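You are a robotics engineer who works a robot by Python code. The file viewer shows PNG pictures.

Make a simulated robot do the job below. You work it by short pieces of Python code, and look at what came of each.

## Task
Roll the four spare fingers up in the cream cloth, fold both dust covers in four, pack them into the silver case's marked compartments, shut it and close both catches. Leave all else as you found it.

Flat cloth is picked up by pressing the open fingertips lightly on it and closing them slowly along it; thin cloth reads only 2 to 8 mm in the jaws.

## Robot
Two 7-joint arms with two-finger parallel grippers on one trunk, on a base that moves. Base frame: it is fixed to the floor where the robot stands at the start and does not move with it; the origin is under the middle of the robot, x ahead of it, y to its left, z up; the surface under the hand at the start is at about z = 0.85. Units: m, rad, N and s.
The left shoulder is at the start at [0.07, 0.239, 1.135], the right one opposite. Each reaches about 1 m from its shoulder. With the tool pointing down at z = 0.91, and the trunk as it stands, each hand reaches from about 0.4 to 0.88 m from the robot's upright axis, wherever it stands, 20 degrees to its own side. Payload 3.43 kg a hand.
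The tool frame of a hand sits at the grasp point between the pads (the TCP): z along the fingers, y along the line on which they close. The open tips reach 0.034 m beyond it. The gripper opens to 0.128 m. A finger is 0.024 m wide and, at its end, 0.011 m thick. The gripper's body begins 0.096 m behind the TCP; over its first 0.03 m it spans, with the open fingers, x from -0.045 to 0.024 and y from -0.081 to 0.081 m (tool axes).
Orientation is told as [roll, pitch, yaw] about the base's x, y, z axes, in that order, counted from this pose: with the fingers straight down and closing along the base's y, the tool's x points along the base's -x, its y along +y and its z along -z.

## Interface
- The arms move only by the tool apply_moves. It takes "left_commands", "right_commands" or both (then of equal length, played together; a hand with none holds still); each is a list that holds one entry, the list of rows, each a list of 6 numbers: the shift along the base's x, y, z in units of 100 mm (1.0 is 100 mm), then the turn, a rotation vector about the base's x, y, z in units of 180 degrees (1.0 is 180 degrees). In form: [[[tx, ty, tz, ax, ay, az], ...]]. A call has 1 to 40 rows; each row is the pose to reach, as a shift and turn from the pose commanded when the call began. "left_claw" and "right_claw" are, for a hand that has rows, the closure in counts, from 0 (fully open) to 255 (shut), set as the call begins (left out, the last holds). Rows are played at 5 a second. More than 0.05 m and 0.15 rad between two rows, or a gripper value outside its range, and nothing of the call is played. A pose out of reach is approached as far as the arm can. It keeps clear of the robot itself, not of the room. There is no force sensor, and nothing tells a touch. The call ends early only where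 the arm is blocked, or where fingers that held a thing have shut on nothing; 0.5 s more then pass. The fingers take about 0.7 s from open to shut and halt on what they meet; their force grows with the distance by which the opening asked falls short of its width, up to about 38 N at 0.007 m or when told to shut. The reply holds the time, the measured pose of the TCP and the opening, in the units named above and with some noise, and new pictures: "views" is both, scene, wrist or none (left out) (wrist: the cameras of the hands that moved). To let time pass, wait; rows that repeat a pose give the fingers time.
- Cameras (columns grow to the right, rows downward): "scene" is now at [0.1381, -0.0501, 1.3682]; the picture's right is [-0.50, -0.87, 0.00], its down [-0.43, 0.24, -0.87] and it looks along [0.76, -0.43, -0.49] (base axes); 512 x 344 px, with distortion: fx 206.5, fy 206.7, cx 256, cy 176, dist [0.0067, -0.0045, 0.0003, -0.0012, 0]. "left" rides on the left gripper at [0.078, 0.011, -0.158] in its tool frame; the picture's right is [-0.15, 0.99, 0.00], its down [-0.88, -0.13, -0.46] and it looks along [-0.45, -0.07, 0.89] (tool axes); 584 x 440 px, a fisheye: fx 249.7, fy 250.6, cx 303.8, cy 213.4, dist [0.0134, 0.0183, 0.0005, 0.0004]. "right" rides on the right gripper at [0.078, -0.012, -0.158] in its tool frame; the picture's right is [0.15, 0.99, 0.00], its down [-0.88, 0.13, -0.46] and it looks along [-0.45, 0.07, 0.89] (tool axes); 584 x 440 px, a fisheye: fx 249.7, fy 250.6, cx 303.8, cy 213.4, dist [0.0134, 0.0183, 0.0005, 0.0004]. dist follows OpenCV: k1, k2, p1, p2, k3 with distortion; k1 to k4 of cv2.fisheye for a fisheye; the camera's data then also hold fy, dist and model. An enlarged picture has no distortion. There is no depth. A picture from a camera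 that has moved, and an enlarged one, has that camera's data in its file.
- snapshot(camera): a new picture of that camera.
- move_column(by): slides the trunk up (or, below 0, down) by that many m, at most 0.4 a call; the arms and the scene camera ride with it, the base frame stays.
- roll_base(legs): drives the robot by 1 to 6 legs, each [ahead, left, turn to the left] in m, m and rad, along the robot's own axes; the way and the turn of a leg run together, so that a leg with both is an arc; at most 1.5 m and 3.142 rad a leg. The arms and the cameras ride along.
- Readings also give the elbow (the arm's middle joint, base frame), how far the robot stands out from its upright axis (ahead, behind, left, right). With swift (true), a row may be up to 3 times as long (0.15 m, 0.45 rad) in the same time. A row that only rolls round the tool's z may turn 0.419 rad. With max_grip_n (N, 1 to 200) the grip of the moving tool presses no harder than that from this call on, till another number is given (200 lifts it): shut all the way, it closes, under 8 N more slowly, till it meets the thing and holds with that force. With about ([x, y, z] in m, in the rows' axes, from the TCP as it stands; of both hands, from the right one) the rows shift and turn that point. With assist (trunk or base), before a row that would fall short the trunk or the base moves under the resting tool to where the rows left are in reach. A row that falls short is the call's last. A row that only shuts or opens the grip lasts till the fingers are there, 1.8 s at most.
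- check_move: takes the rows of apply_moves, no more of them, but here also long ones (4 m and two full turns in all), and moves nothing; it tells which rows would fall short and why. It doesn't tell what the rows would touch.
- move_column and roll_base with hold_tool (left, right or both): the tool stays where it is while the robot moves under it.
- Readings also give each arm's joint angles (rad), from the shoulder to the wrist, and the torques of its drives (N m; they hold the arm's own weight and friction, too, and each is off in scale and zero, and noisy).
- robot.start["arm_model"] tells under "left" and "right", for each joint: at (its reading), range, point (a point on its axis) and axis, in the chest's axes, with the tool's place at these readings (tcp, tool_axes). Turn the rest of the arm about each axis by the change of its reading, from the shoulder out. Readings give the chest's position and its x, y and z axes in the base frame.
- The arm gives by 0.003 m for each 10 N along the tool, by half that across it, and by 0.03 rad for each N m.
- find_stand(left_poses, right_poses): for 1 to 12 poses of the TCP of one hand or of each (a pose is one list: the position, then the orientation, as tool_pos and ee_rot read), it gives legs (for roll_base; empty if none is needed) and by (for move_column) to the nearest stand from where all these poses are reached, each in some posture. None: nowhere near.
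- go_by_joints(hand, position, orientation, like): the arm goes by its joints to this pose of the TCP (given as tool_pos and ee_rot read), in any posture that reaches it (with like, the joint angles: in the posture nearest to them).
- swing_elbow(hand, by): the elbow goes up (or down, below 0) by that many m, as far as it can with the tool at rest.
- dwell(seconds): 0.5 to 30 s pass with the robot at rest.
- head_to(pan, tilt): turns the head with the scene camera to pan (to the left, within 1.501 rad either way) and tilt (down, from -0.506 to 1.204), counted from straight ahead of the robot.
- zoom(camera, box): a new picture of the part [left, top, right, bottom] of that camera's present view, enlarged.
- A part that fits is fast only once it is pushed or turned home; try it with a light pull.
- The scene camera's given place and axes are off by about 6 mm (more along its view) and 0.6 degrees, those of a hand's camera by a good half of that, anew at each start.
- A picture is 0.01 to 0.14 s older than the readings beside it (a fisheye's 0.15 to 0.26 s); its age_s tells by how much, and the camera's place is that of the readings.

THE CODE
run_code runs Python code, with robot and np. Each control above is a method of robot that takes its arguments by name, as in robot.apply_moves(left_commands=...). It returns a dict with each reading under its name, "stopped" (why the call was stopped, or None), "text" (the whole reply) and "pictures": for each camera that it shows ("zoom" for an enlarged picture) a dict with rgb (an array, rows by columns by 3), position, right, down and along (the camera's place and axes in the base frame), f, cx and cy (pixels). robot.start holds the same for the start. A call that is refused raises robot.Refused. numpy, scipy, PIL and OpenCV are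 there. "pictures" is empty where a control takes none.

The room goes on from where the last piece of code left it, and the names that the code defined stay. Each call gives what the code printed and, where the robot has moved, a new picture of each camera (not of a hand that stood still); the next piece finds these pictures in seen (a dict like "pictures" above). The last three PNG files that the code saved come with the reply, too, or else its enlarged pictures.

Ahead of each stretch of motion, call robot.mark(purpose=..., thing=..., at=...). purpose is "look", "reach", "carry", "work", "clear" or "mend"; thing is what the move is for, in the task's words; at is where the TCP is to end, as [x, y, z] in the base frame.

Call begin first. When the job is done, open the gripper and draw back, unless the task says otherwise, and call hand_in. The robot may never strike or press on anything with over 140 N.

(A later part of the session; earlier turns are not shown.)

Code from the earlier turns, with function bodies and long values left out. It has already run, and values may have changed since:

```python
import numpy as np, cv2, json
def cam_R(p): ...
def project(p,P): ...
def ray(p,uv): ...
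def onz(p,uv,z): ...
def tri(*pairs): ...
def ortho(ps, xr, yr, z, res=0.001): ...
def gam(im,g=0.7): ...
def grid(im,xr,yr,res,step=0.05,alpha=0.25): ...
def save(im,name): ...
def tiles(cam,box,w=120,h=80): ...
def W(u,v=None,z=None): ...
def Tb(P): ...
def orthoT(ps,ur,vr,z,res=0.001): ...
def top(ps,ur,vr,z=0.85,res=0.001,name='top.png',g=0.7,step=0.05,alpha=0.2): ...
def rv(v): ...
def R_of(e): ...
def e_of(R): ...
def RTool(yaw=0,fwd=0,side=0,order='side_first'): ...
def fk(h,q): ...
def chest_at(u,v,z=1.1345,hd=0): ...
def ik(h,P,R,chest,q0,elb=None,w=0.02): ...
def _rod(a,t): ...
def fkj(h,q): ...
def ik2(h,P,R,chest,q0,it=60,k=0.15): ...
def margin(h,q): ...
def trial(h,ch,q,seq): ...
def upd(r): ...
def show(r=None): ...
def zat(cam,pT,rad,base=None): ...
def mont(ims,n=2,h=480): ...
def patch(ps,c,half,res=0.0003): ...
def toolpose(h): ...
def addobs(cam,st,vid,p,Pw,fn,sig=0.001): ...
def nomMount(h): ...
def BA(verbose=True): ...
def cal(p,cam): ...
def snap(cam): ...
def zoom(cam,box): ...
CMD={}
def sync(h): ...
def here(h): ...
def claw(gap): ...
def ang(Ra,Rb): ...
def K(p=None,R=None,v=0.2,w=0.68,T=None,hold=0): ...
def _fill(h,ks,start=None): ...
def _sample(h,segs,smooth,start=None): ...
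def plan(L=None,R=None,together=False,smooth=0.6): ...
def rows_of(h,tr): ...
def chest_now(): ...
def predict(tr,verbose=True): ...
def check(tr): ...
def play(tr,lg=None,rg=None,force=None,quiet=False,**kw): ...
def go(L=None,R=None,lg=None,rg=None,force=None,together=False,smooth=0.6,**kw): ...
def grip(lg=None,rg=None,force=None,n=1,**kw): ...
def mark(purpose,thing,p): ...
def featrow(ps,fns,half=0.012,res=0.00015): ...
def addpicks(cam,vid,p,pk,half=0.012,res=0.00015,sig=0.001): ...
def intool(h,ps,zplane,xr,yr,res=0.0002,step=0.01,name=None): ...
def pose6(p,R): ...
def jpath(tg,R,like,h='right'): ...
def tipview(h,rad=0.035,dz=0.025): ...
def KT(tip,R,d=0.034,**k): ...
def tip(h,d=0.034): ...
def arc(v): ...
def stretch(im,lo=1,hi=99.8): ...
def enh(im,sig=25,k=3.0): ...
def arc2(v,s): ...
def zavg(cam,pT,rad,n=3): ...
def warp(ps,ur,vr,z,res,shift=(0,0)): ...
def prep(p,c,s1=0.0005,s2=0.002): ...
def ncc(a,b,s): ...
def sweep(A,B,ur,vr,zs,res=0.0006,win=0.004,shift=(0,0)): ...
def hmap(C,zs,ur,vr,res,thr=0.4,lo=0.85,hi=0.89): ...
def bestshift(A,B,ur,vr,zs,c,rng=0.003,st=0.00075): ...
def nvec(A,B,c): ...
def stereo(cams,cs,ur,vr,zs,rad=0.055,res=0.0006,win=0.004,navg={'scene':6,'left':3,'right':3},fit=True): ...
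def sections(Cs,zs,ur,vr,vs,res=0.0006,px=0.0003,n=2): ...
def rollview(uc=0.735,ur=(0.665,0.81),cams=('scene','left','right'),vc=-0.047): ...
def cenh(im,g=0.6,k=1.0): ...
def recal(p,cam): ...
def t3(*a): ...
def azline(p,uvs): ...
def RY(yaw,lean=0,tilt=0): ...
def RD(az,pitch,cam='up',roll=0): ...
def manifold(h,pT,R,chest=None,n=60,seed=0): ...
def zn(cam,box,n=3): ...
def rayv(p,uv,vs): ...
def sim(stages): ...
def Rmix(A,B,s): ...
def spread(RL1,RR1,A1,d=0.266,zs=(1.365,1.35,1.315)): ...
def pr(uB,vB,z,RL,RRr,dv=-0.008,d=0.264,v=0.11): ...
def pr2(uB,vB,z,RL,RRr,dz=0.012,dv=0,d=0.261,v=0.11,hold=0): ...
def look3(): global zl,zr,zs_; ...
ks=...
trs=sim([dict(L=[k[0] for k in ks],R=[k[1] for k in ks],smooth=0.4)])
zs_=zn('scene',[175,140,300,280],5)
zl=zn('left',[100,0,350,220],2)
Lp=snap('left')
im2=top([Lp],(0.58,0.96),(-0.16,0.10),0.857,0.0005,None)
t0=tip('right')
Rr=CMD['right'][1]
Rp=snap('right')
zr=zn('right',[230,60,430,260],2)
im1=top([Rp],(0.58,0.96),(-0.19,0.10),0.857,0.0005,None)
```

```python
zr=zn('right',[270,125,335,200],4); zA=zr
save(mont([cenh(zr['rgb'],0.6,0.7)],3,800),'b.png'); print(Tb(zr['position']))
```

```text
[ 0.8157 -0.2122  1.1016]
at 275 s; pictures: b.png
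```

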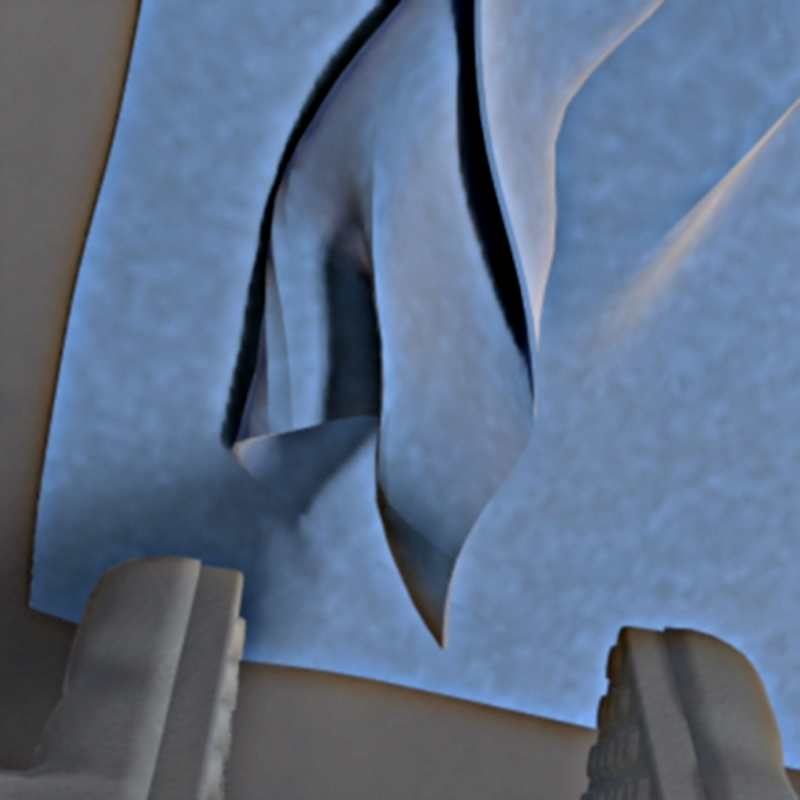

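```python
a=584/800
for z in(0.86,0.87,0.88): print(Tb(onz(zA,(443*a,648*a),z)))
RA=RTool(5,0,-12)
mark('mend','blue dust cover: tip of the dog-eared corner',[0.908,-0.093,0.935])
go(R=[KT([0.908,-0.086,0.902],RA,v=0.08)],rg=0.020,smooth=0.4)
zB=zat('right',[0.90,-0.086,0.868],0.035)
save(mont([cenh(zB['rgb'],0.6,0.7)],3,800),'b.png'); print(Tb(zB['position']))
```

```text
[ 0.9126 -0.0767  0.86  ]
[ 0.9086 -0.0823  0.87  ]
[ 0.9046 -0.0879  0.88  ]
r at [ 0.9081 -0.0926  0.935 ] err mm [ 0.1  0.5 -0.3] 0.007 gap 0.0201 elb [ 0.7  -0.4   1.25] q [ 1.58 -0.12 -1.91  0.93  1.9  -1.13  0.88] t 277.8
[ 0.8335 -0.1424  1.0832]
at 278 s; pictures: scene, right, b.png
```

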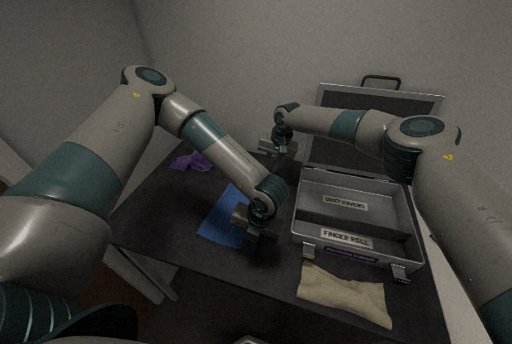

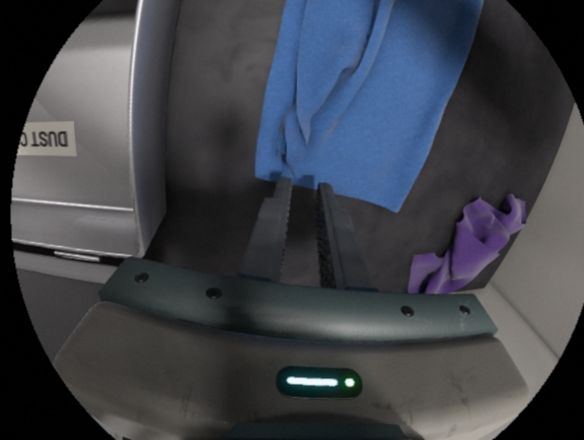

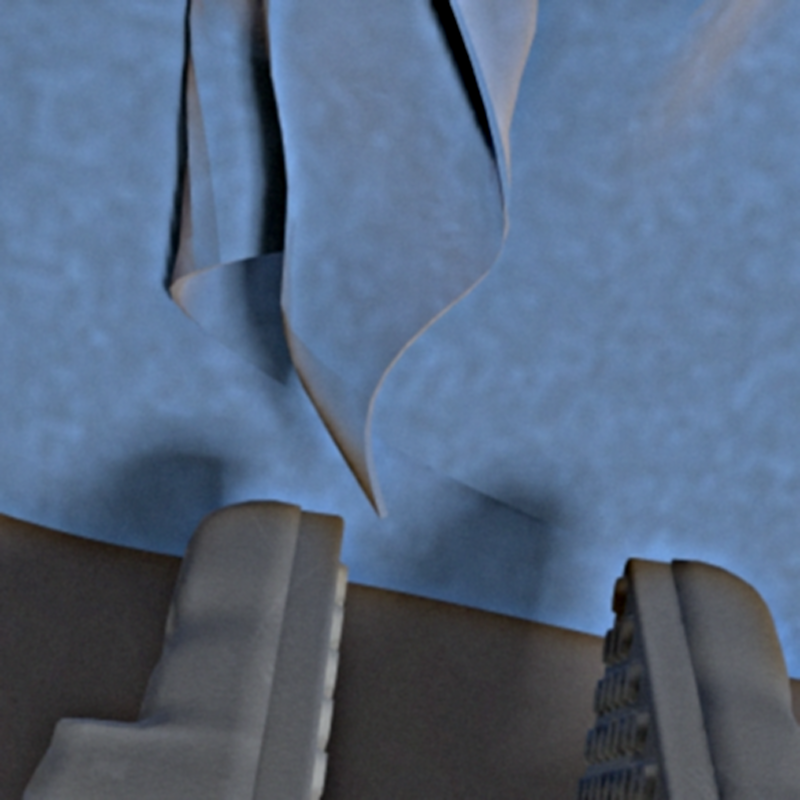

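```python
a=584/800
for n,p,q in(('tip',(443,648),(383,516)),('ridge end',(378,497),(283,310)),('top edge knee',(535,420),(503,245)),('belly',(235,447),(171,290))):
    print(n,t3((zA,np.array(p)*a),(zB,np.array(q)*a)))
```

```text
tip (array([ 0.9018, -0.0916,  0.8865]), array([0.0002, 0.0002]))
ridge end (array([ 0.8877, -0.1029,  0.884 ]), array([0.0006, 0.0006]))
top edge knee (array([ 0.8804, -0.084 ,  0.8749]), array([0.0004, 0.0004]))
belly (array([ 0.8945, -0.1077,  0.8574]), array([0.0003, 0.0003]))
at 278 s; pictures: none, as the robot has not moved
```

```python
RA=RTool(30,0,-10)
go(R=[KT([0.9025,-0.090,0.892],RA,v=0.06),KT([0.9025,-0.0895,0.874],RA,v=0.05)],smooth=0.3)
zB=tipview('right',0.03)
grip(rg=0.0,force=25)
zC=tipview('right',0.03)
save(mont([cenh(zB['rgb'],0.6,0.7),cenh(zC['rgb'],0.6,0.7)],3,500),'b.png')
ks=[pr2(0.622,-0.03,0.97,RTool(176,3,-8),RTool(0,-8,-25),d=0.280,dv=0.0,dz=0.004,v=0.12),
    pr2(0.624,0.100,0.998,RTool(172,2,-5),RTool(-10,-12,-42),d=0.283,dv=0.005,dz=0.0,v=0.12,hold=0.3),
    pr2(0.622,0.035,0.968,RTool(175,2,-7),RTool(-20,-8,-33),d=0.284,dv=0.0,dz=0.0,v=0.10),
    pr2(0.619,-0.075,0.880,RTool(179,2,-12),RTool(-33,-3,-14),d=0.285,dv=-0.012,dz=0.0),
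    pr2(0.618,-0.103,0.867,RTool(180,2,-13),RTool(-35,0,-8),d=0.286,dv=-0.014,dz=0.0,v=0.08)]
trs=sim([dict(L=[k[0] for k in ks],R=[k[1] for k in ks],smooth=0.4)]); print(check(trs[0]))
```

```text
r at [ 0.9023 -0.0951  0.9074] err mm [-0.2  0.3 -0.1] 0.004 gap 0.0201 elb [ 0.7  -0.4   1.24] q [ 1.55 -0.13 -1.92  0.92  1.86 -1.13  0.47] t 279.5
r at [ 0.9021 -0.0949  0.9072] err mm [-0.4  0.5 -0.3] 0.006 gap 0.0017 elb [ 0.7  -0.4   1.23] q [ 1.54 -0.14 -1.92  0.92  1.86 -1.13  0.47] t 280.9
0 l rows 27 err 0.000 margin 0.11(q4) elb vmax 0.38 zmin 1.23 q [ 1.54  0.45 -1.95  2.25 -1.75  1.5   1.83]
0 r rows 27 err 0.000 margin 0.21(q2) elb vmax -0.37 zmin 1.20 q [ 1.45 -0.07 -1.73  0.95  1.64 -1.26  1.62]
   arms min dist 0.107  tips dist 0.280..0.286
every row is in reach
at 281 s; pictures: scene, right, b.png
```

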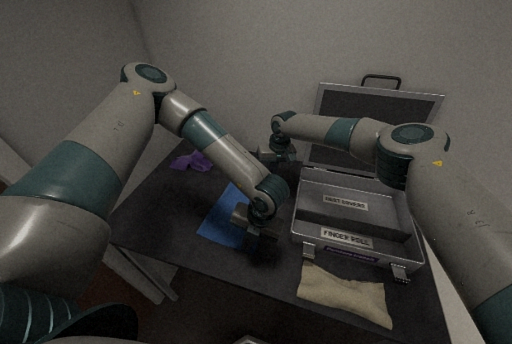

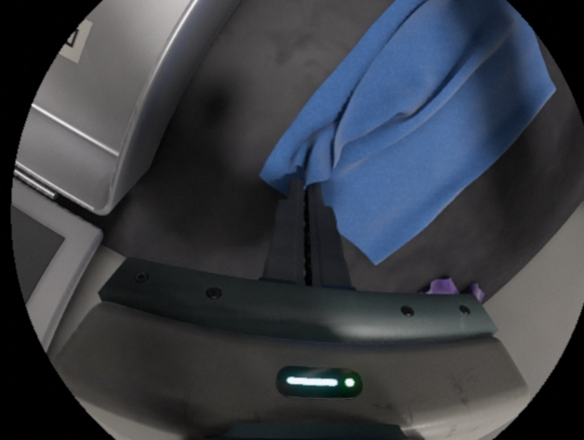

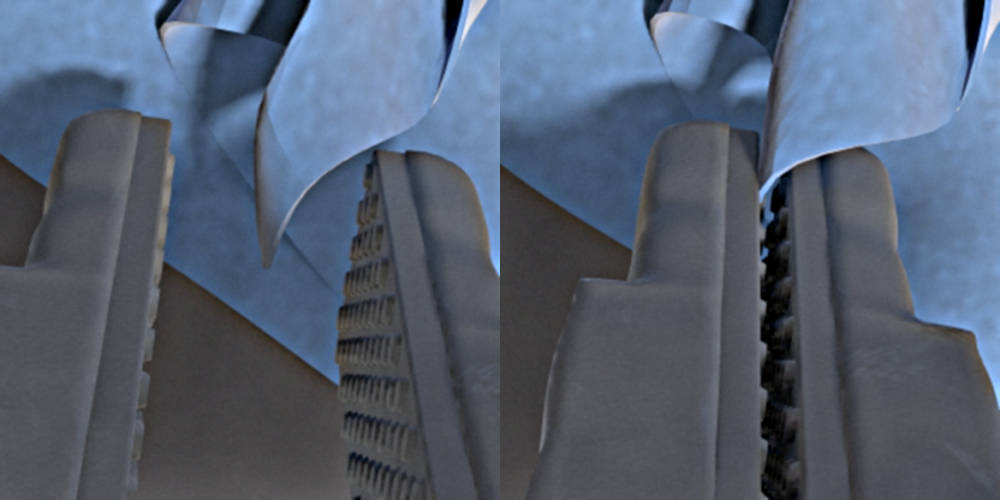

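```python
trs=sim([dict(L=[k[0] for k in ks[:1]]+[dict(ks[1][0],hold=0)],R=[k[1] for k in ks[:1]]+[dict(ks[1][1],hold=0)],smooth=0.4)])
mark('mend','blue dust cover: even up the first fold',[0.625,0.097,1.032])
play(trs[0])
zs_=zn('scene',[175,130,300,270],5); zr=zn('right',[200,40,420,240],2); zl=zn('left',[200,20,420,220],2)
save(mont([cenh(zs_['rgb']),cenh(zr['rgb'],0.7,1.0),cenh(zl['rgb'],0.7,1.0)],3,560),'a.png')
```

```text
0 l rows 13 err 0.000 margin 0.12(q4) elb vmax 0.38 zmin 1.28 q [ 1.92  1.15 -1.95  2.37 -1.52  1.52  1.06]
0 r rows 13 err 0.000 margin 0.21(q2) elb vmax -0.37 zmin 1.22 q [ 1.48 -0.19 -1.6   0.95  1.7  -0.77  1.15]
   arms min dist 0.107  tips dist 0.280..0.285
l at [0.6257 0.0979 1.031 ] err mm [ 0.6  0.8 -0.8] 0.003 gap 0.0017 elb [0.48 0.37 1.33] q [ 2.02  1.13 -2.08  2.38 -1.51  1.47  1.05] t 284.1
r at [0.9019 0.0819 1.0222] err mm [ 0.1 -0.3 -0.5] 0.003 gap 0.0017 elb [ 0.7  -0.37  1.25] q [ 1.56 -0.2  -1.75  0.97  1.87 -0.68  1.14] t 284.1
at 285 s; pictures: scene, right, left, a.png
```

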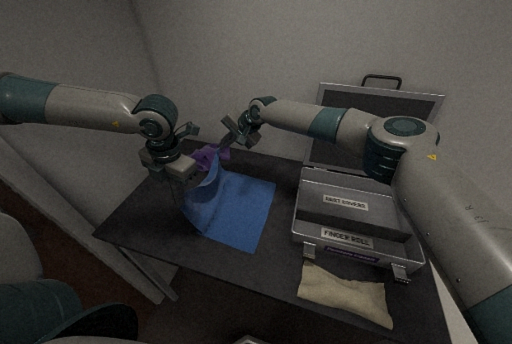

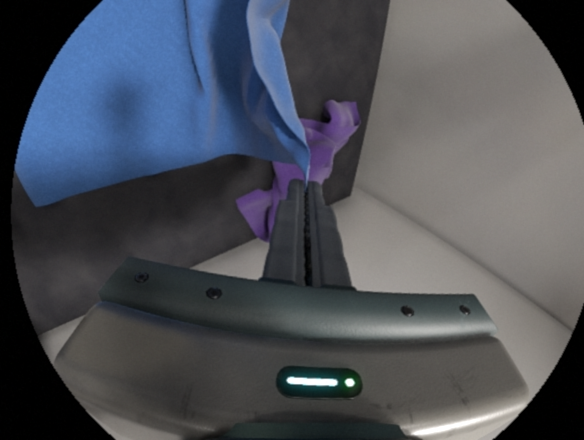

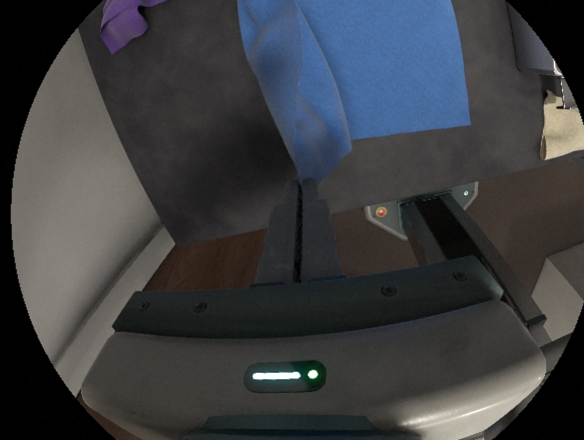

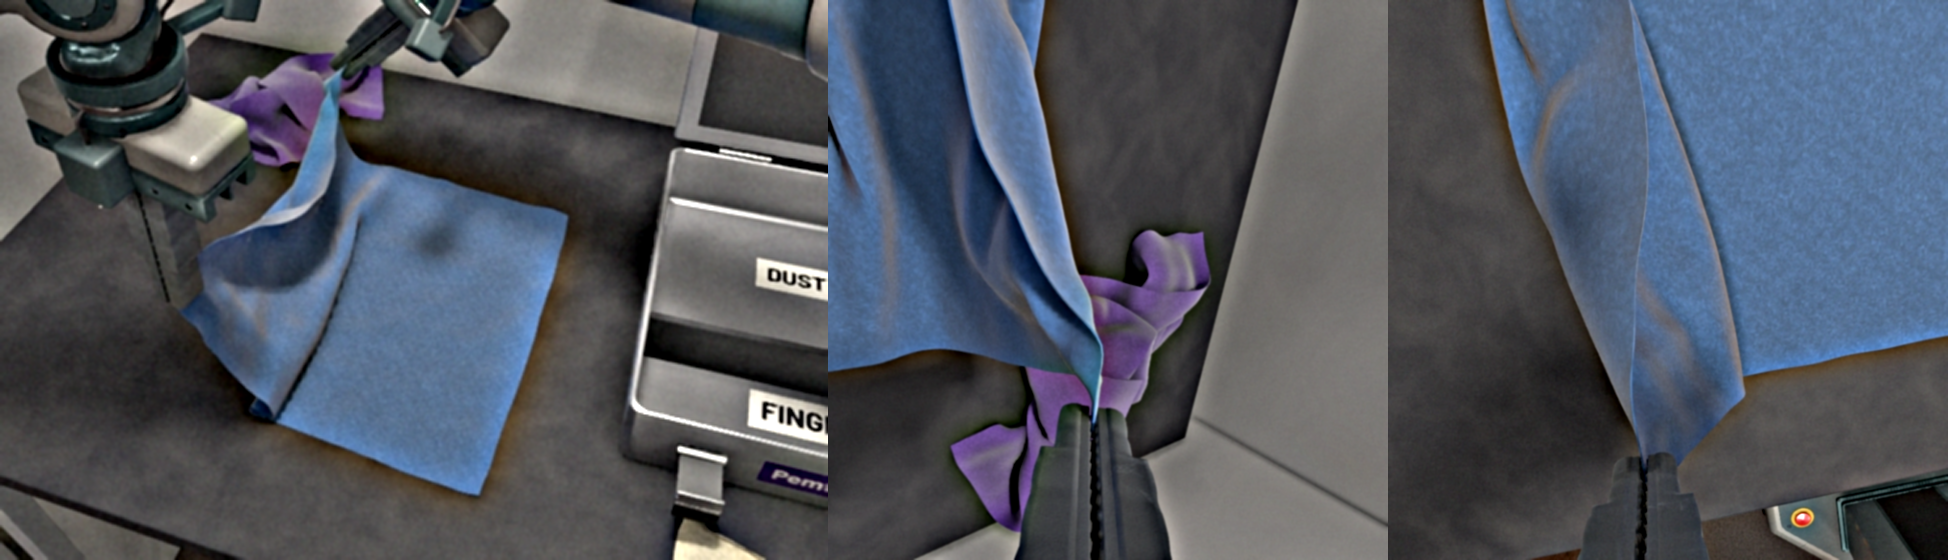

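```python
Rp=snap('right'); z1=zavg('scene',[0.91,0.05,0.92],0.11,6)
print('D',Tb(onz(Rp,(35,206),0.853)))
a=584/560
for p in((60,363),(110,350)): print(Tb(onz(zr,np.array(p)*a,0.853)))
print(tip('right'))
save(mont([cenh(z1['rgb'],0.6,1.5)],1,560),'b.png')
# far edge assumed in plane u=0.918
for p in((0,370),(60,362),(110,350),(150,355),(200,366),(240,376),(265,408)):
    d=Tb(ray(zr,np.array(p)*a)[0]); o=Tb(zr['position']); print(p,(o+d*(0.92-o[0])/d[0]).round(3),(o+d*(0.905-o[0])/d[0]).round(3))
```

```text
D [ 0.9165 -0.1234  0.853 ]
[0.9294 0.0819 0.853 ]
[0.9273 0.113  0.853 ]
[0.907 0.105 0.998]
(0, 370) [0.92  0.046 0.867] [0.905 0.038 0.9  ]
(60, 362) [0.92  0.075 0.871] [0.905 0.063 0.903]
(110, 350) [0.92  0.105 0.869] [0.905 0.089 0.901]
(150, 355) [0.92  0.122 0.885] [0.905 0.104 0.915]
(200, 366) [0.92  0.138 0.91 ] [0.905 0.118 0.937]
(240, 376) [0.92  0.15  0.931] [0.905 0.129 0.955]
(265, 408) [0.92  0.138 0.965] [0.905 0.118 0.985]
at 285 s; pictures: b.png
```

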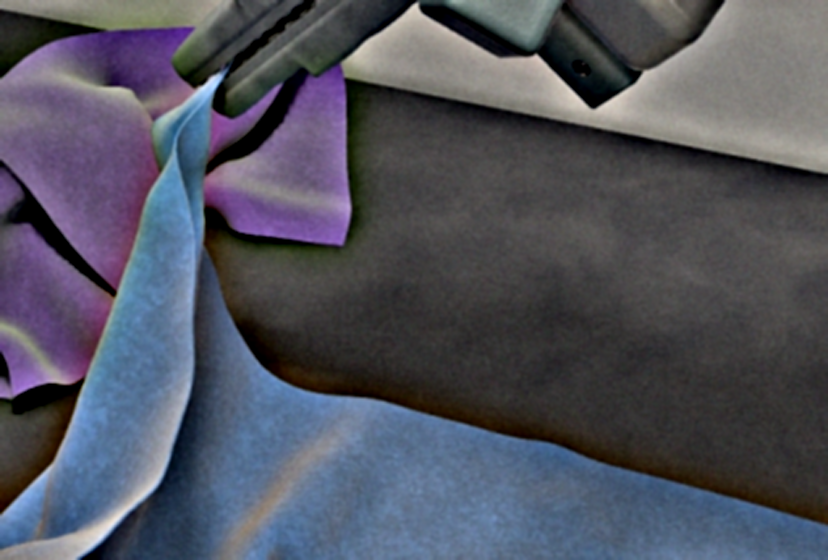

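```python
ks=[pr2(0.622,0.040,0.982,RTool(175,2,-7),RTool(-5,-8,-36),d=0.290,dv=-0.004,dz=0.010,v=0.10),
    pr2(0.619,-0.070,0.884,RTool(179,2,-12),RTool(-2,-2,-24),d=0.293,dv=-0.008,dz=0.006),
    pr2(0.618,-0.106,0.867,RTool(180,2,-13),RTool(0,0,-20),d=0.294,dv=-0.010,dz=0.001,v=0.08)]
trs=sim([dict(L=[k[0] for k in ks],R=[k[1] for k in ks],smooth=0.4)])
mark('work','blue dust cover: first fold',[0.619,-0.114,0.90])
play(trs[0])
def look2(ur=(0.58,0.96),vr=(-0.16,0.10)):
    global Rp,Lp
    Rp=snap('right'); Lp=snap('left')
    im1=top([Rp],ur,vr,0.857,0.0006,None); im2=top([Lp],ur,vr,0.857,0.0006,None)
    save(mont([im1,im2],3,im1.shape[0]),'b.png')
look2()
```

```text
0 l rows 15 err 0.000 margin 0.11(q4) elb vmax 0.37 zmin 1.24 q [ 1.57  0.42 -1.98  2.24 -1.73  1.46  1.84]
0 r rows 15 err 0.000 margin 0.21(q2) elb vmax -0.37 zmin 1.19 q [ 1.43  0.05 -1.72  1.04  1.74 -1.07  0.93]
   arms min dist 0.131  tips dist 0.283..0.294
l at [ 0.6196 -0.1129  0.8997] err mm [ 0.5  0.8 -0.4] 0.005 gap 0.0017 elb [0.69 0.13 1.28] q [ 1.67  0.4  -2.09  2.26 -1.72  1.35  1.86] t 287.9
r at [ 0.9117 -0.1277  0.8998] err mm [-0.3 -0.1 -0.1] 0.004 gap 0.0017 elb [ 0.71 -0.47  1.22] q [ 1.52  0.03 -1.9   1.06  1.91 -0.97  0.92] t 287.9
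at 288 s; pictures: scene, right, left, b.png
```

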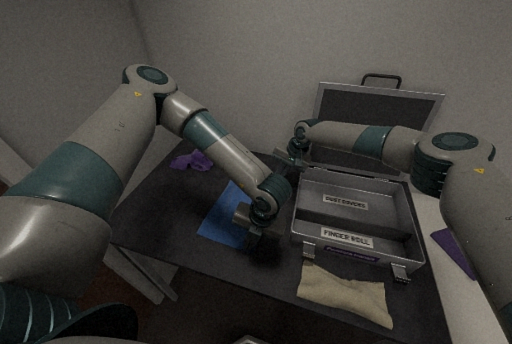

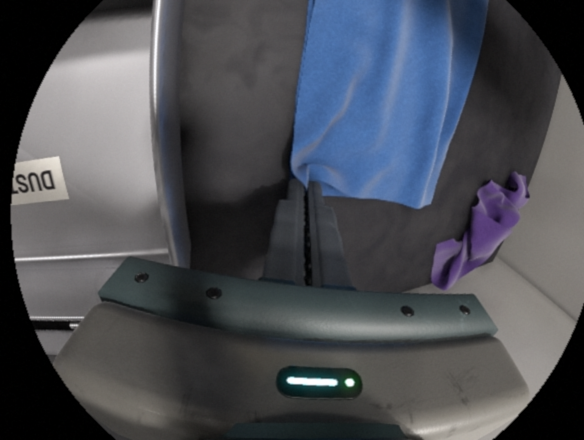

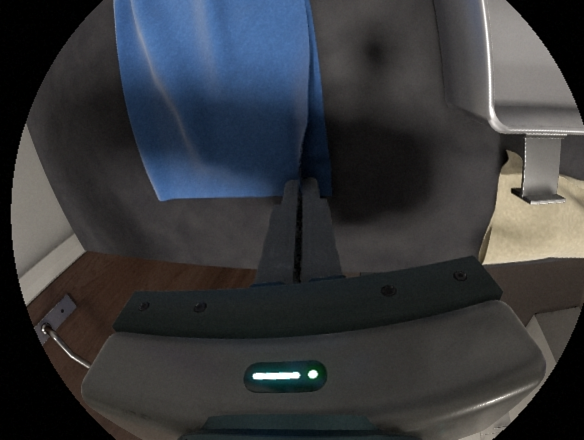

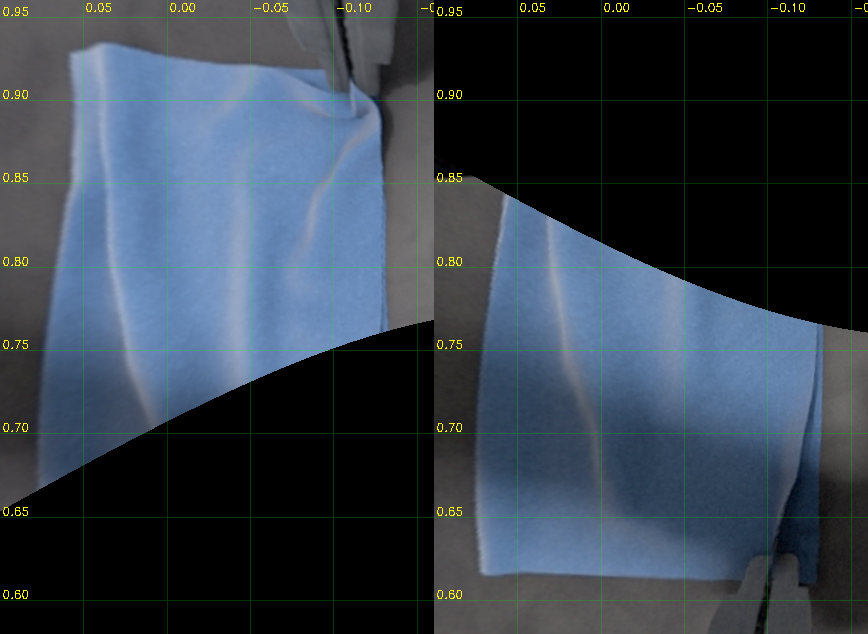

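```python
tl,tr_=tip('left'),tip('right'); Rl,Rr=CMD['left'][1],CMD['right'][1]
go(L=[KT(tl+[-0.001,0.012,0.0],Rl,v=0.05)],R=[KT(tr_+[0.002,0.014,0.0],Rr,v=0.05)],together=True,smooth=0.2)
tl,tr_=tip('left'),tip('right')
mark('clear','blue dust cover: held corners',[0.62,-0.115,0.975])
go(L=[KT(tl+[0,0,0.001],Rl,T=0.5),KT(tl+[-0.002,-0.020,0.006],Rl,v=0.06),KT(tl+[0.0,-0.022,0.07],RTool(180,2,-8),v=0.12)],
   R=[KT(tr_+[0,0,0.001],Rr,T=0.5),KT(tr_+[0.004,-0.016,0.008],Rr,v=0.06),KT(tr_+[0.0,-0.022,0.07],RTool(8,0,-18),v=0.12)],lg=0.022,rg=0.022,force=200,together=True,smooth=0.4)
look2()
```

```text
l at [ 0.6184 -0.1006  0.8998] err mm [ 0.2  1.1 -0.3] 0.005 gap 0.0017 elb [0.68 0.15 1.28] q [ 1.67  0.43 -2.09  2.28 -1.73  1.35  1.85] t 289.3
r at [ 0.9139 -0.114   0.8993] err mm [-0.1 -0.3 -0.6] 0.003 gap 0.0017 elb [ 0.71 -0.45  1.22] q [ 1.52 -0.01 -1.89  1.01  1.91 -0.98  0.92] t 289.3
l at [ 0.6183 -0.1204  0.9704] err mm [ 0.1  0.3 -0.2] 0.004 gap 0.0218 elb [0.67 0.16 1.33] q [ 1.78  0.46 -1.98  2.33 -1.58  1.34  1.82] t 291.9
r at [ 0.9135 -0.1346  0.9697] err mm [-0.5 -0.1 -0.6] 0.006 gap 0.0218 elb [ 0.71 -0.47  1.27] q [ 1.63  0.04 -1.87  1.11  1.94 -1.07  0.82] t 291.9
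at 292 s; pictures: scene, right, left, b.png
```

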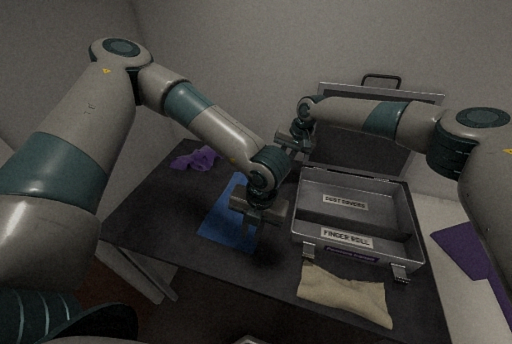

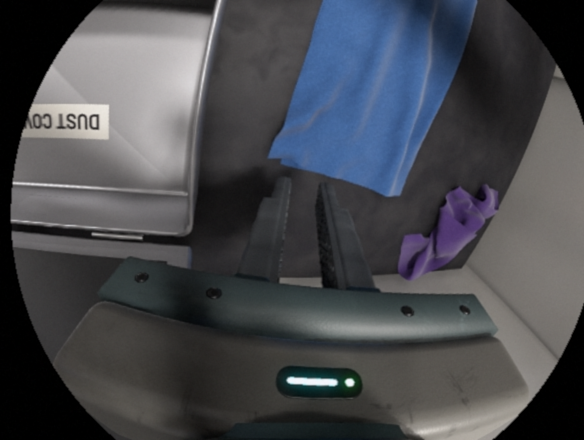

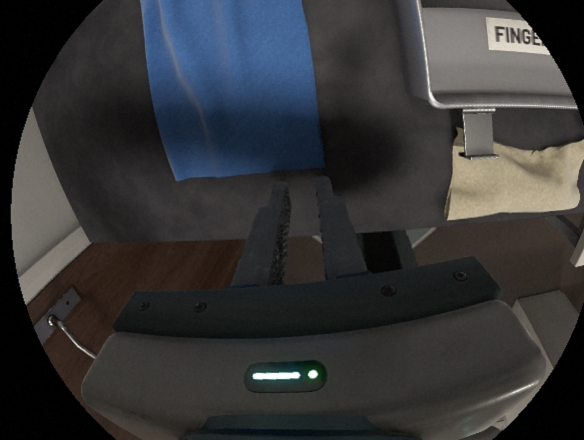

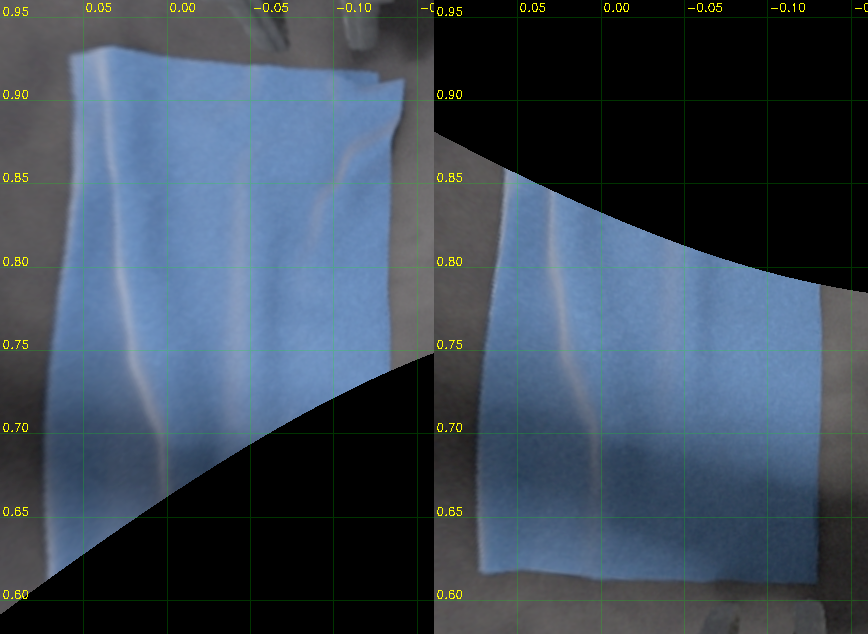

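```python
z1=zavg('left',[0.745,-0.125,0.855],0.035,3); z2=zavg('right',[0.775,-0.125,0.855],0.035,3); z3=zavg('left',[0.625,-0.12,0.855],0.03,3)
save(mont([cenh(z1['rgb'],0.7,2),cenh(z2['rgb'],0.7,2),cenh(z3['rgb'],0.6,2)],3,560),'a.png')
```

```text
at 292 s; pictures: a.png
```

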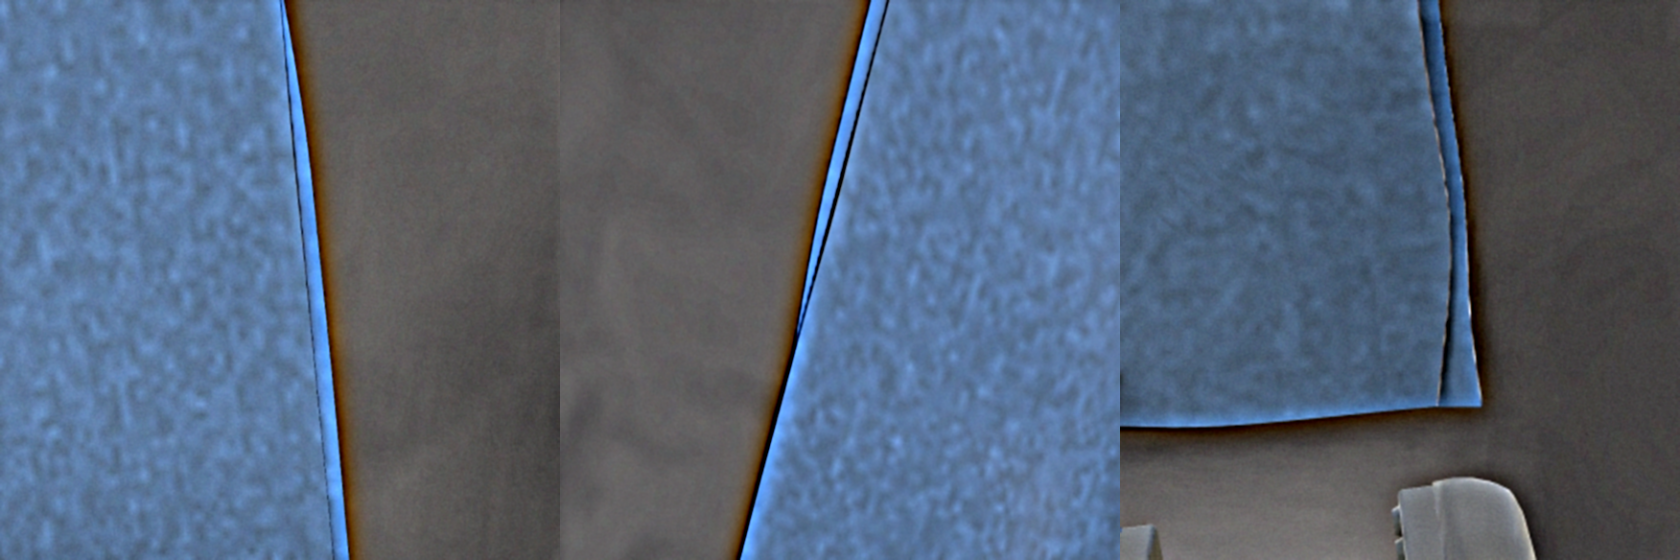

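```python
def hand_pts(h,p,r):
    sy=0.011 if h=='left' else -0.012
    L=[([x,y,z],0.004) for x in(-0.041,-0.01,0.02) for y in(-0.077,-0.04,0,0.04,0.077) for z in(-0.10,-0.13,-0.16)]
    L+=[([0.08,sy,-0.17],0.03),([0.06,sy,-0.21],0.02),([0,0,-0.2],0.05),([0,0,-0.25],0.05),([0,0,-0.29],0.06)]
    L+=[([0,0,z],0.02) for z in(0.02,-0.02,-0.06)]
    return p+np.array([l[0] for l in L])@r.T,np.array([l[1] for l in L])
def handgap(tr):
    g=[]
    n=len(next(iter(tr.values())))
    for i in range(n):
        a,ra=hand_pts('left',*(tr['left'][i] if 'left' in tr else CMD['left'])); b,rb=hand_pts('right',*(tr['right'][i] if 'right' in tr else CMD['right']))
        g.append((np.linalg.norm(a[:,None]-b[None],axis=-1)-ra[:,None]-rb[None]).min())
    return np.round(g,3)
RLp=RTool(87,0,10); RRp=RTool(87,0,-3)
pL=np.array([0.773,0.058]); pR=np.array([0.764,-0.121])
st0=dict(L=[KT([0.66,0.0,0.94],RTool(140,0,2)),KT([*pL,0.885],RLp)],R=[KT([0.89,-0.135,0.94],RTool(35,0,-15),T=1.2),KT([*pR,0.885],RRp)],together=False)
st1=dict(L=[KT([*pL,0.852],RLp),KT([*pL,1.02],RLp)],R=[KT([*pR,0.852],RRp),KT([*pR,1.02],RRp)])
for f in(0,10,-10):
    st2=dict(L=[KT([0.70,0.058,0.985],RLp),KT([0.56,0.058,0.865],RTool(88,f,8))],R=[KT([0.695,-0.121,0.985],RRp),KT([0.555,-0.121,0.865],RTool(88,f,-3))])
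    trs=sim([st0,st1,st2]); print(handgap(trs[0]).min(),handgap(trs[2]).min())
```

```text
0 l rows 16 err 0.000 margin 0.16(q4) elb vmax 0.34 zmin 1.25 q [ 1.59  0.99 -1.88  1.88 -1.54  1.15 -0.76]
0 r rows 16 err 0.000 margin 0.42(q2) elb vmax -0.46 zmin 1.24 q [ 1.55  0.02 -1.82  1.53  1.57 -1.26 -0.  ]
   arms min dist 0.145  tips dist 0.175..0.296
1 l rows 9 err 0.000 margin 0.60(q6) elb vmax 0.34 zmin 1.24 q [ 1.75  1.02 -1.72  1.91 -1.38  1.41 -0.75]
1 r rows 9 err 0.000 margin 0.42(q2) elb vmax -0.46 zmin 1.23 q [ 1.71  0.04 -1.66  1.56  1.71 -1.44 -0.01]
   arms min dist 0.146  tips dist 0.179..0.179
2 l rows 10 err 0.006 margin 0.03(q4) elb vmax 0.40 zmin 1.22 q [ 1.4   1.28 -1.85  2.48 -1.92  1.22 -0.35]
2 r rows 10 err 0.000 margin 0.34(q2) elb vmax -0.43 zmin 1.21 q [ 1.5  -0.06 -1.86  2.06  1.33 -1.31  0.63]
   arms min dist 0.139  tips dist 0.179..0.179
0.038 0.063
0 l rows 16 err 0.000 margin 0.16(q4) elb vmax 0.34 zmin 1.25 q [ 1.59  0.99 -1.88  1.88 -1.54  1.15 -0.76]
0 r rows 16 err 0.000 margin 0.42(q2) elb vmax -0.46 zmin 1.24 q [ 1.55  0.02 -1.82  1.53  1.57 -1.26 -0.  ]
   arms min dist 0.145  tips dist 0.175..0.296
1 l rows 9 err 0.000 margin 0.60(q6) elb vmax 0.34 zmin 1.24 q [ 1.75  1.02 -1.72  1.91 -1.38  1.41 -0.75]
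1 r rows 9 err 0.000 margin 0.42(q2) elb vmax -0.46 zmin 1.23 q [ 1.71  0.04 -1.66  1.56  1.71 -1.44 -0.01]
   arms min dist 0.146  tips dist 0.179..0.179
2 l rows 10 err 0.000 margin 0.14(q4) elb vmax 0.39 zmin 1.22 q [ 1.43  1.21 -1.85  2.37 -1.68  1.27 -0.45]
2 r rows 10 err 0.000 margin 0.40(q2) elb vmax -0.45 zmin 1.20 q [ 1.45 -0.   -1.81  1.96  1.51 -1.27  0.43]
   arms min dist 0.139  tips dist 0.179..0.179
0.038 0.062
0 l rows 16 err 0.000 margin 0.16(q4) elb vmax 0.34 zmin 1.25 q [ 1.59  0.99 -1.88  1.88 -1.54  1.15 -0.76]
0 r rows 16 err 0.000 margin 0.42(q2) elb vmax -0.46 zmin 1.24 q [ 1.55  0.02 -1.82  1.53  1.57 -1.26 -0.  ]
   arms min dist 0.145  tips dist 0.175..0.296
1 l rows 9 err 0.000 margin 0.60(q6) elb vmax 0.34 zmin 1.24 q [ 1.75  1.02 -1.72  1.91 -1.38  1.41 -0.75]
1 r rows 9 err 0.000 margin 0.42(q2) elb vmax -0.46 zmin 1.23 q [ 1.71  0.04 -1.66  1.56  1.71 -1.44 -0.01]
   arms min dist 0.146  tips dist 0.179..0.179
2 l rows 10 err 0.059 margin 0.03(q4) elb vmax 0.41 zmin 1.22 q [ 1.34  1.35 -1.87  2.48 -2.21  1.19 -0.25]
2 r rows 10 err 0.000 margin 0.26(q2) elb vmax -0.39 zmin 1.23 q [ 1.53 -0.14 -1.92  2.14  1.17 -1.39  0.81]
   arms min dist 0.139  tips dist 0.179..0.179
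0.038 0.063
at 292 s; pictures: none, as the robot has not moved
```

```python
st0=dict(L=[KT([0.66,0.0,0.94],RTool(140,0,2)),KT([*pL,0.875],RLp)],R=[KT([0.89,-0.135,0.94],RTool(35,0,-15),T=1.2),KT([*pR,0.875],RRp)],together=False)
trs=sim([st0]); print(handgap(trs[0]).min())
mark('reach','blue dust cover: centre line',[0.768,-0.03,0.885])
play(trs[0],lg=0.040,rg=0.040)
z1=tipview('left',0.045); z2=tipview('right',0.045); zs_=zn('scene',[175,140,300,280],4)
im1=top([zs_],(0.58,0.96),(-0.2,0.12),0.854,0.0007,None)
save(mont([cenh(z1['rgb'],0.7,1),cenh(z2['rgb'],0.7,1),im1],3,543),'a.png')
```

```text
0 l rows 16 err 0.000 margin 0.16(q4) elb vmax 0.34 zmin 1.24 q [ 1.57  0.99 -1.88  1.87 -1.55  1.14 -0.76]
0 r rows 16 err 0.000 margin 0.42(q2) elb vmax -0.46 zmin 1.23 q [ 1.54  0.01 -1.83  1.52  1.55 -1.25 -0.01]
   arms min dist 0.145  tips dist 0.175..0.296
0.038
l at [0.7729 0.065  0.9076] err mm [-0.1  1.1 -0.9] 0.002 gap 0.0399 elb [0.55 0.33 1.27] q [ 1.69  0.97 -2.05  1.88 -1.5   1.05 -0.77] t 295.6
r at [ 0.7633 -0.1225  0.9094] err mm [-0.7  0.2  0.4] 0.005 gap 0.0406 elb [ 0.71 -0.45  1.27] q [ 1.65 -0.02 -1.97  1.54  1.66 -1.12  0.01] t 295.6
at 296 s; pictures: scene, right, left, a.png
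```

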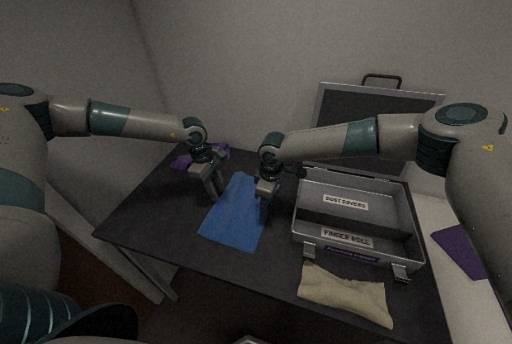

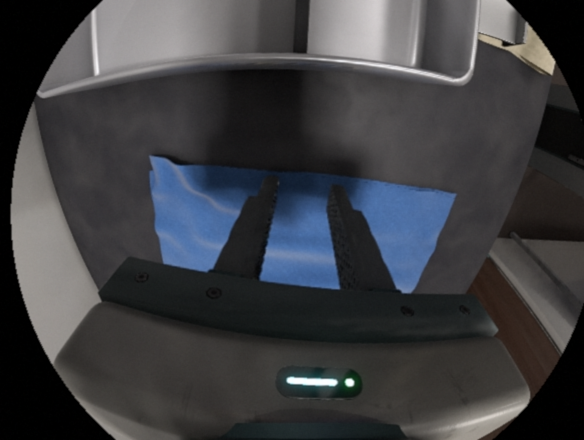

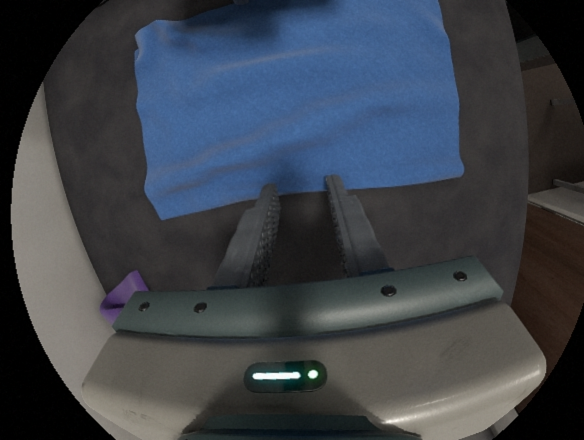

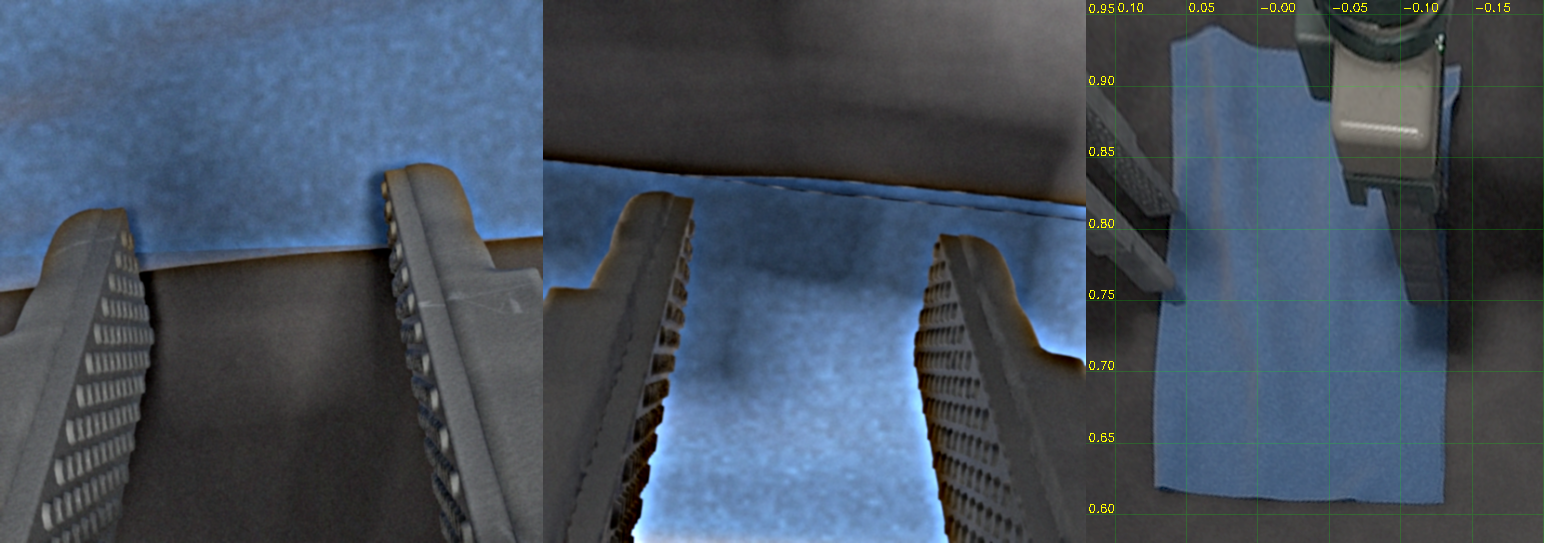

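```python
RLp=RTool(87,0,7); pL=np.array([0.773,0.051]); pR=np.array([0.764,-0.1205])
go(L=[KT([*pL,0.8535],RLp,v=0.05)],R=[KT([*pR,0.852],RRp,v=0.05)],together=True,smooth=0.3)
z3=tipview('right',0.04)
grip(lg=0,rg=0,force=20)
z1=tipview('left',0.045); z2=tipview('right',0.045)
save(mont([cenh(z1['rgb'],0.7,1),cenh(z3['rgb'],0.7,1),cenh(z2['rgb'],0.7,1)],3,543),'a.png')
```

```text
l at [0.7728 0.0559 0.8863] err mm [-0.2  0.7 -0.9] 0.005 gap 0.0399 elb [0.57 0.32 1.26] q [ 1.66  0.92 -2.07  1.88 -1.57  1.04 -0.7 ] t 297.3
r at [ 0.7632 -0.1219  0.887 ] err mm [-0.8  0.4  1. ] 0.005 gap 0.0406 elb [ 0.71 -0.44  1.26] q [ 1.61 -0.03 -1.98  1.52  1.64 -1.11  0.01] t 297.3
l at [0.7729 0.0555 0.8868] err mm [-0.1  0.3 -0.4] 0.006 gap 0.0 elb [0.57 0.32 1.26] q [ 1.66  0.92 -2.07  1.88 -1.57  1.05 -0.7 ] t 300.2
r at [ 0.7632 -0.1222  0.887 ] err mm [-0.8  0.1  1. ] 0.004 gap 0.002 elb [ 0.71 -0.45  1.26] q [ 1.61 -0.02 -1.98  1.52  1.63 -1.1   0.  ] t 300.2
at 300 s; pictures: scene, right, left, a.png
```

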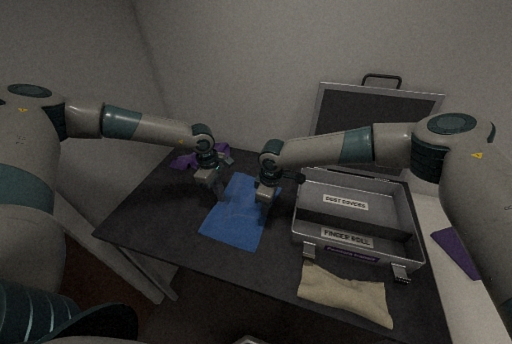

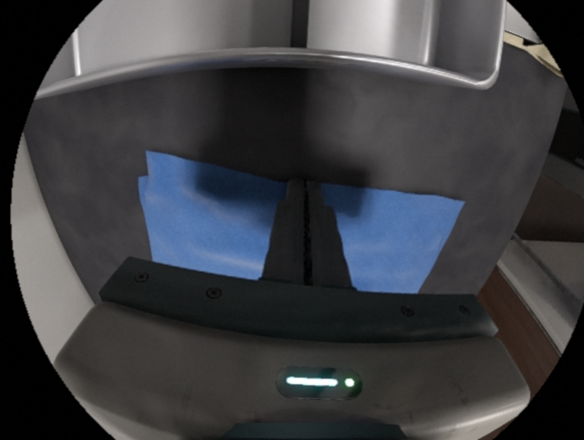

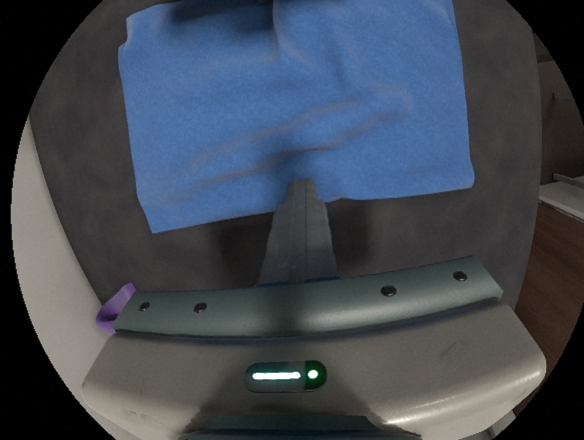

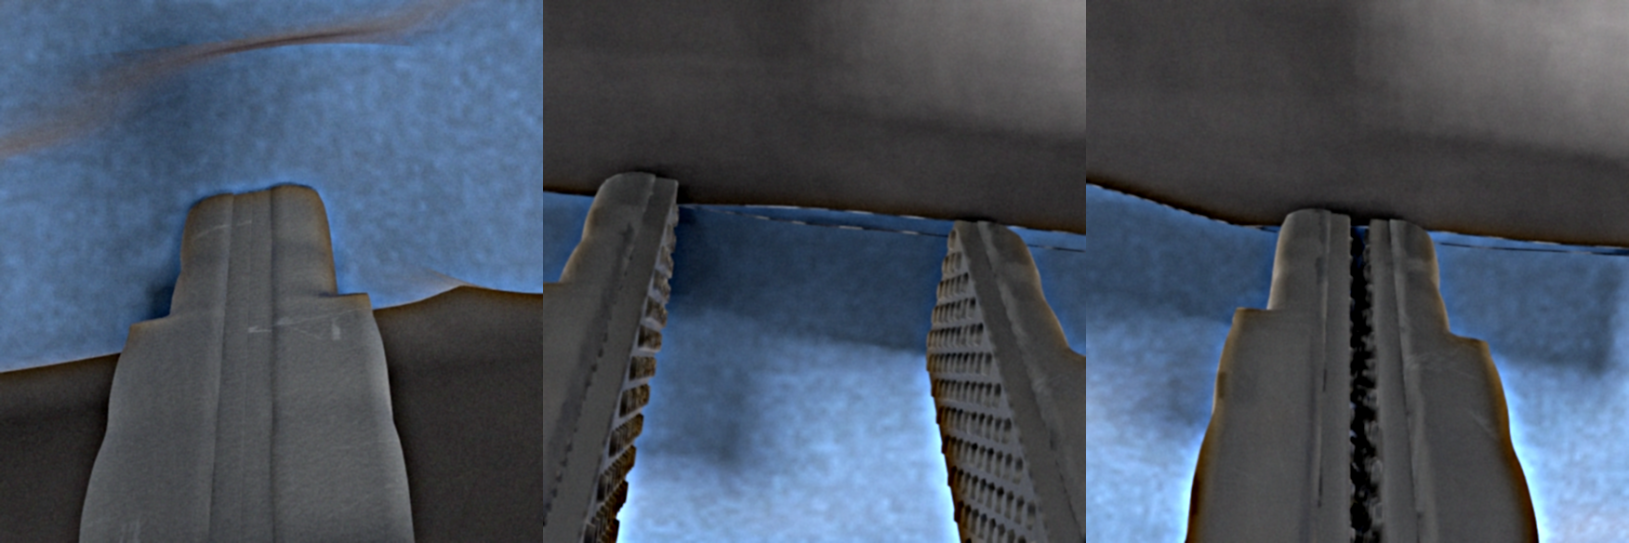

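```python
mark('mend','blue dust cover: centre line, pinch anew',[0.768,-0.03,0.885])
RLp=RTool(87,0,4); RRp=RTool(87,0,-6)
go(L=[KT([*pL,0.868],RLp,v=0.05)],R=[KT([pR[0]+0.003,pR[1]+0.015,0.857],RRp,v=0.04)],together=True,smooth=0.2)
go(L=[KT([*pL,0.868],RLp,T=0.5),KT([*pL,0.866],RLp)],R=[KT([pR[0]+0.003,pR[1]+0.015,0.866],RRp,T=0.5),KT([pR[0],pR[1],0.866],RRp,v=0.05)],lg=0.05,rg=0.05,force=200,together=True,smooth=0.2)
z1=tipview('left',0.055); z2=tipview('right',0.055); Rp=snap('right'); Lp=snap('left')
im1=top([Rp],(0.58,0.96),(-0.17,0.0),0.853,0.0007,None); im2=top([Lp],(0.58,0.96),(-0.15,0.1),0.853,0.0007,None)
save(mont([cenh(z2['rgb'],0.7,1),im1,im2],3,543),'a.png')
```

```text
l at [0.7737 0.0543 0.9017] err mm [ 0.7  0.9 -0.2] 0.006 gap 0.0 elb [0.57 0.31 1.27] q [ 1.7   0.9  -2.07  1.9  -1.58  1.1  -0.65] t 301.4
r at [ 0.7662 -0.1089  0.8905] err mm [-0.8  0.2 -0.3] 0.004 gap 0.002 elb [ 0.71 -0.45  1.25] q [ 1.6  -0.02 -1.96  1.51  1.63 -1.08 -0.01] t 301.4
l at [0.7736 0.0536 0.8994] err mm [ 0.6  0.2 -0.5] 0.007 gap 0.0498 elb [0.57 0.31 1.27] q [ 1.69  0.89 -2.07  1.89 -1.59  1.1  -0.65] t 303.0
r at [ 0.763  -0.1231  0.8995] err mm [-1.   0.9 -0.3] 0.004 gap 0.0498 elb [ 0.71 -0.46  1.26] q [ 1.62  0.01 -1.96  1.56  1.63 -1.08  0.01] t 303.0
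at 303 s; pictures: scene, right, left, a.png
```

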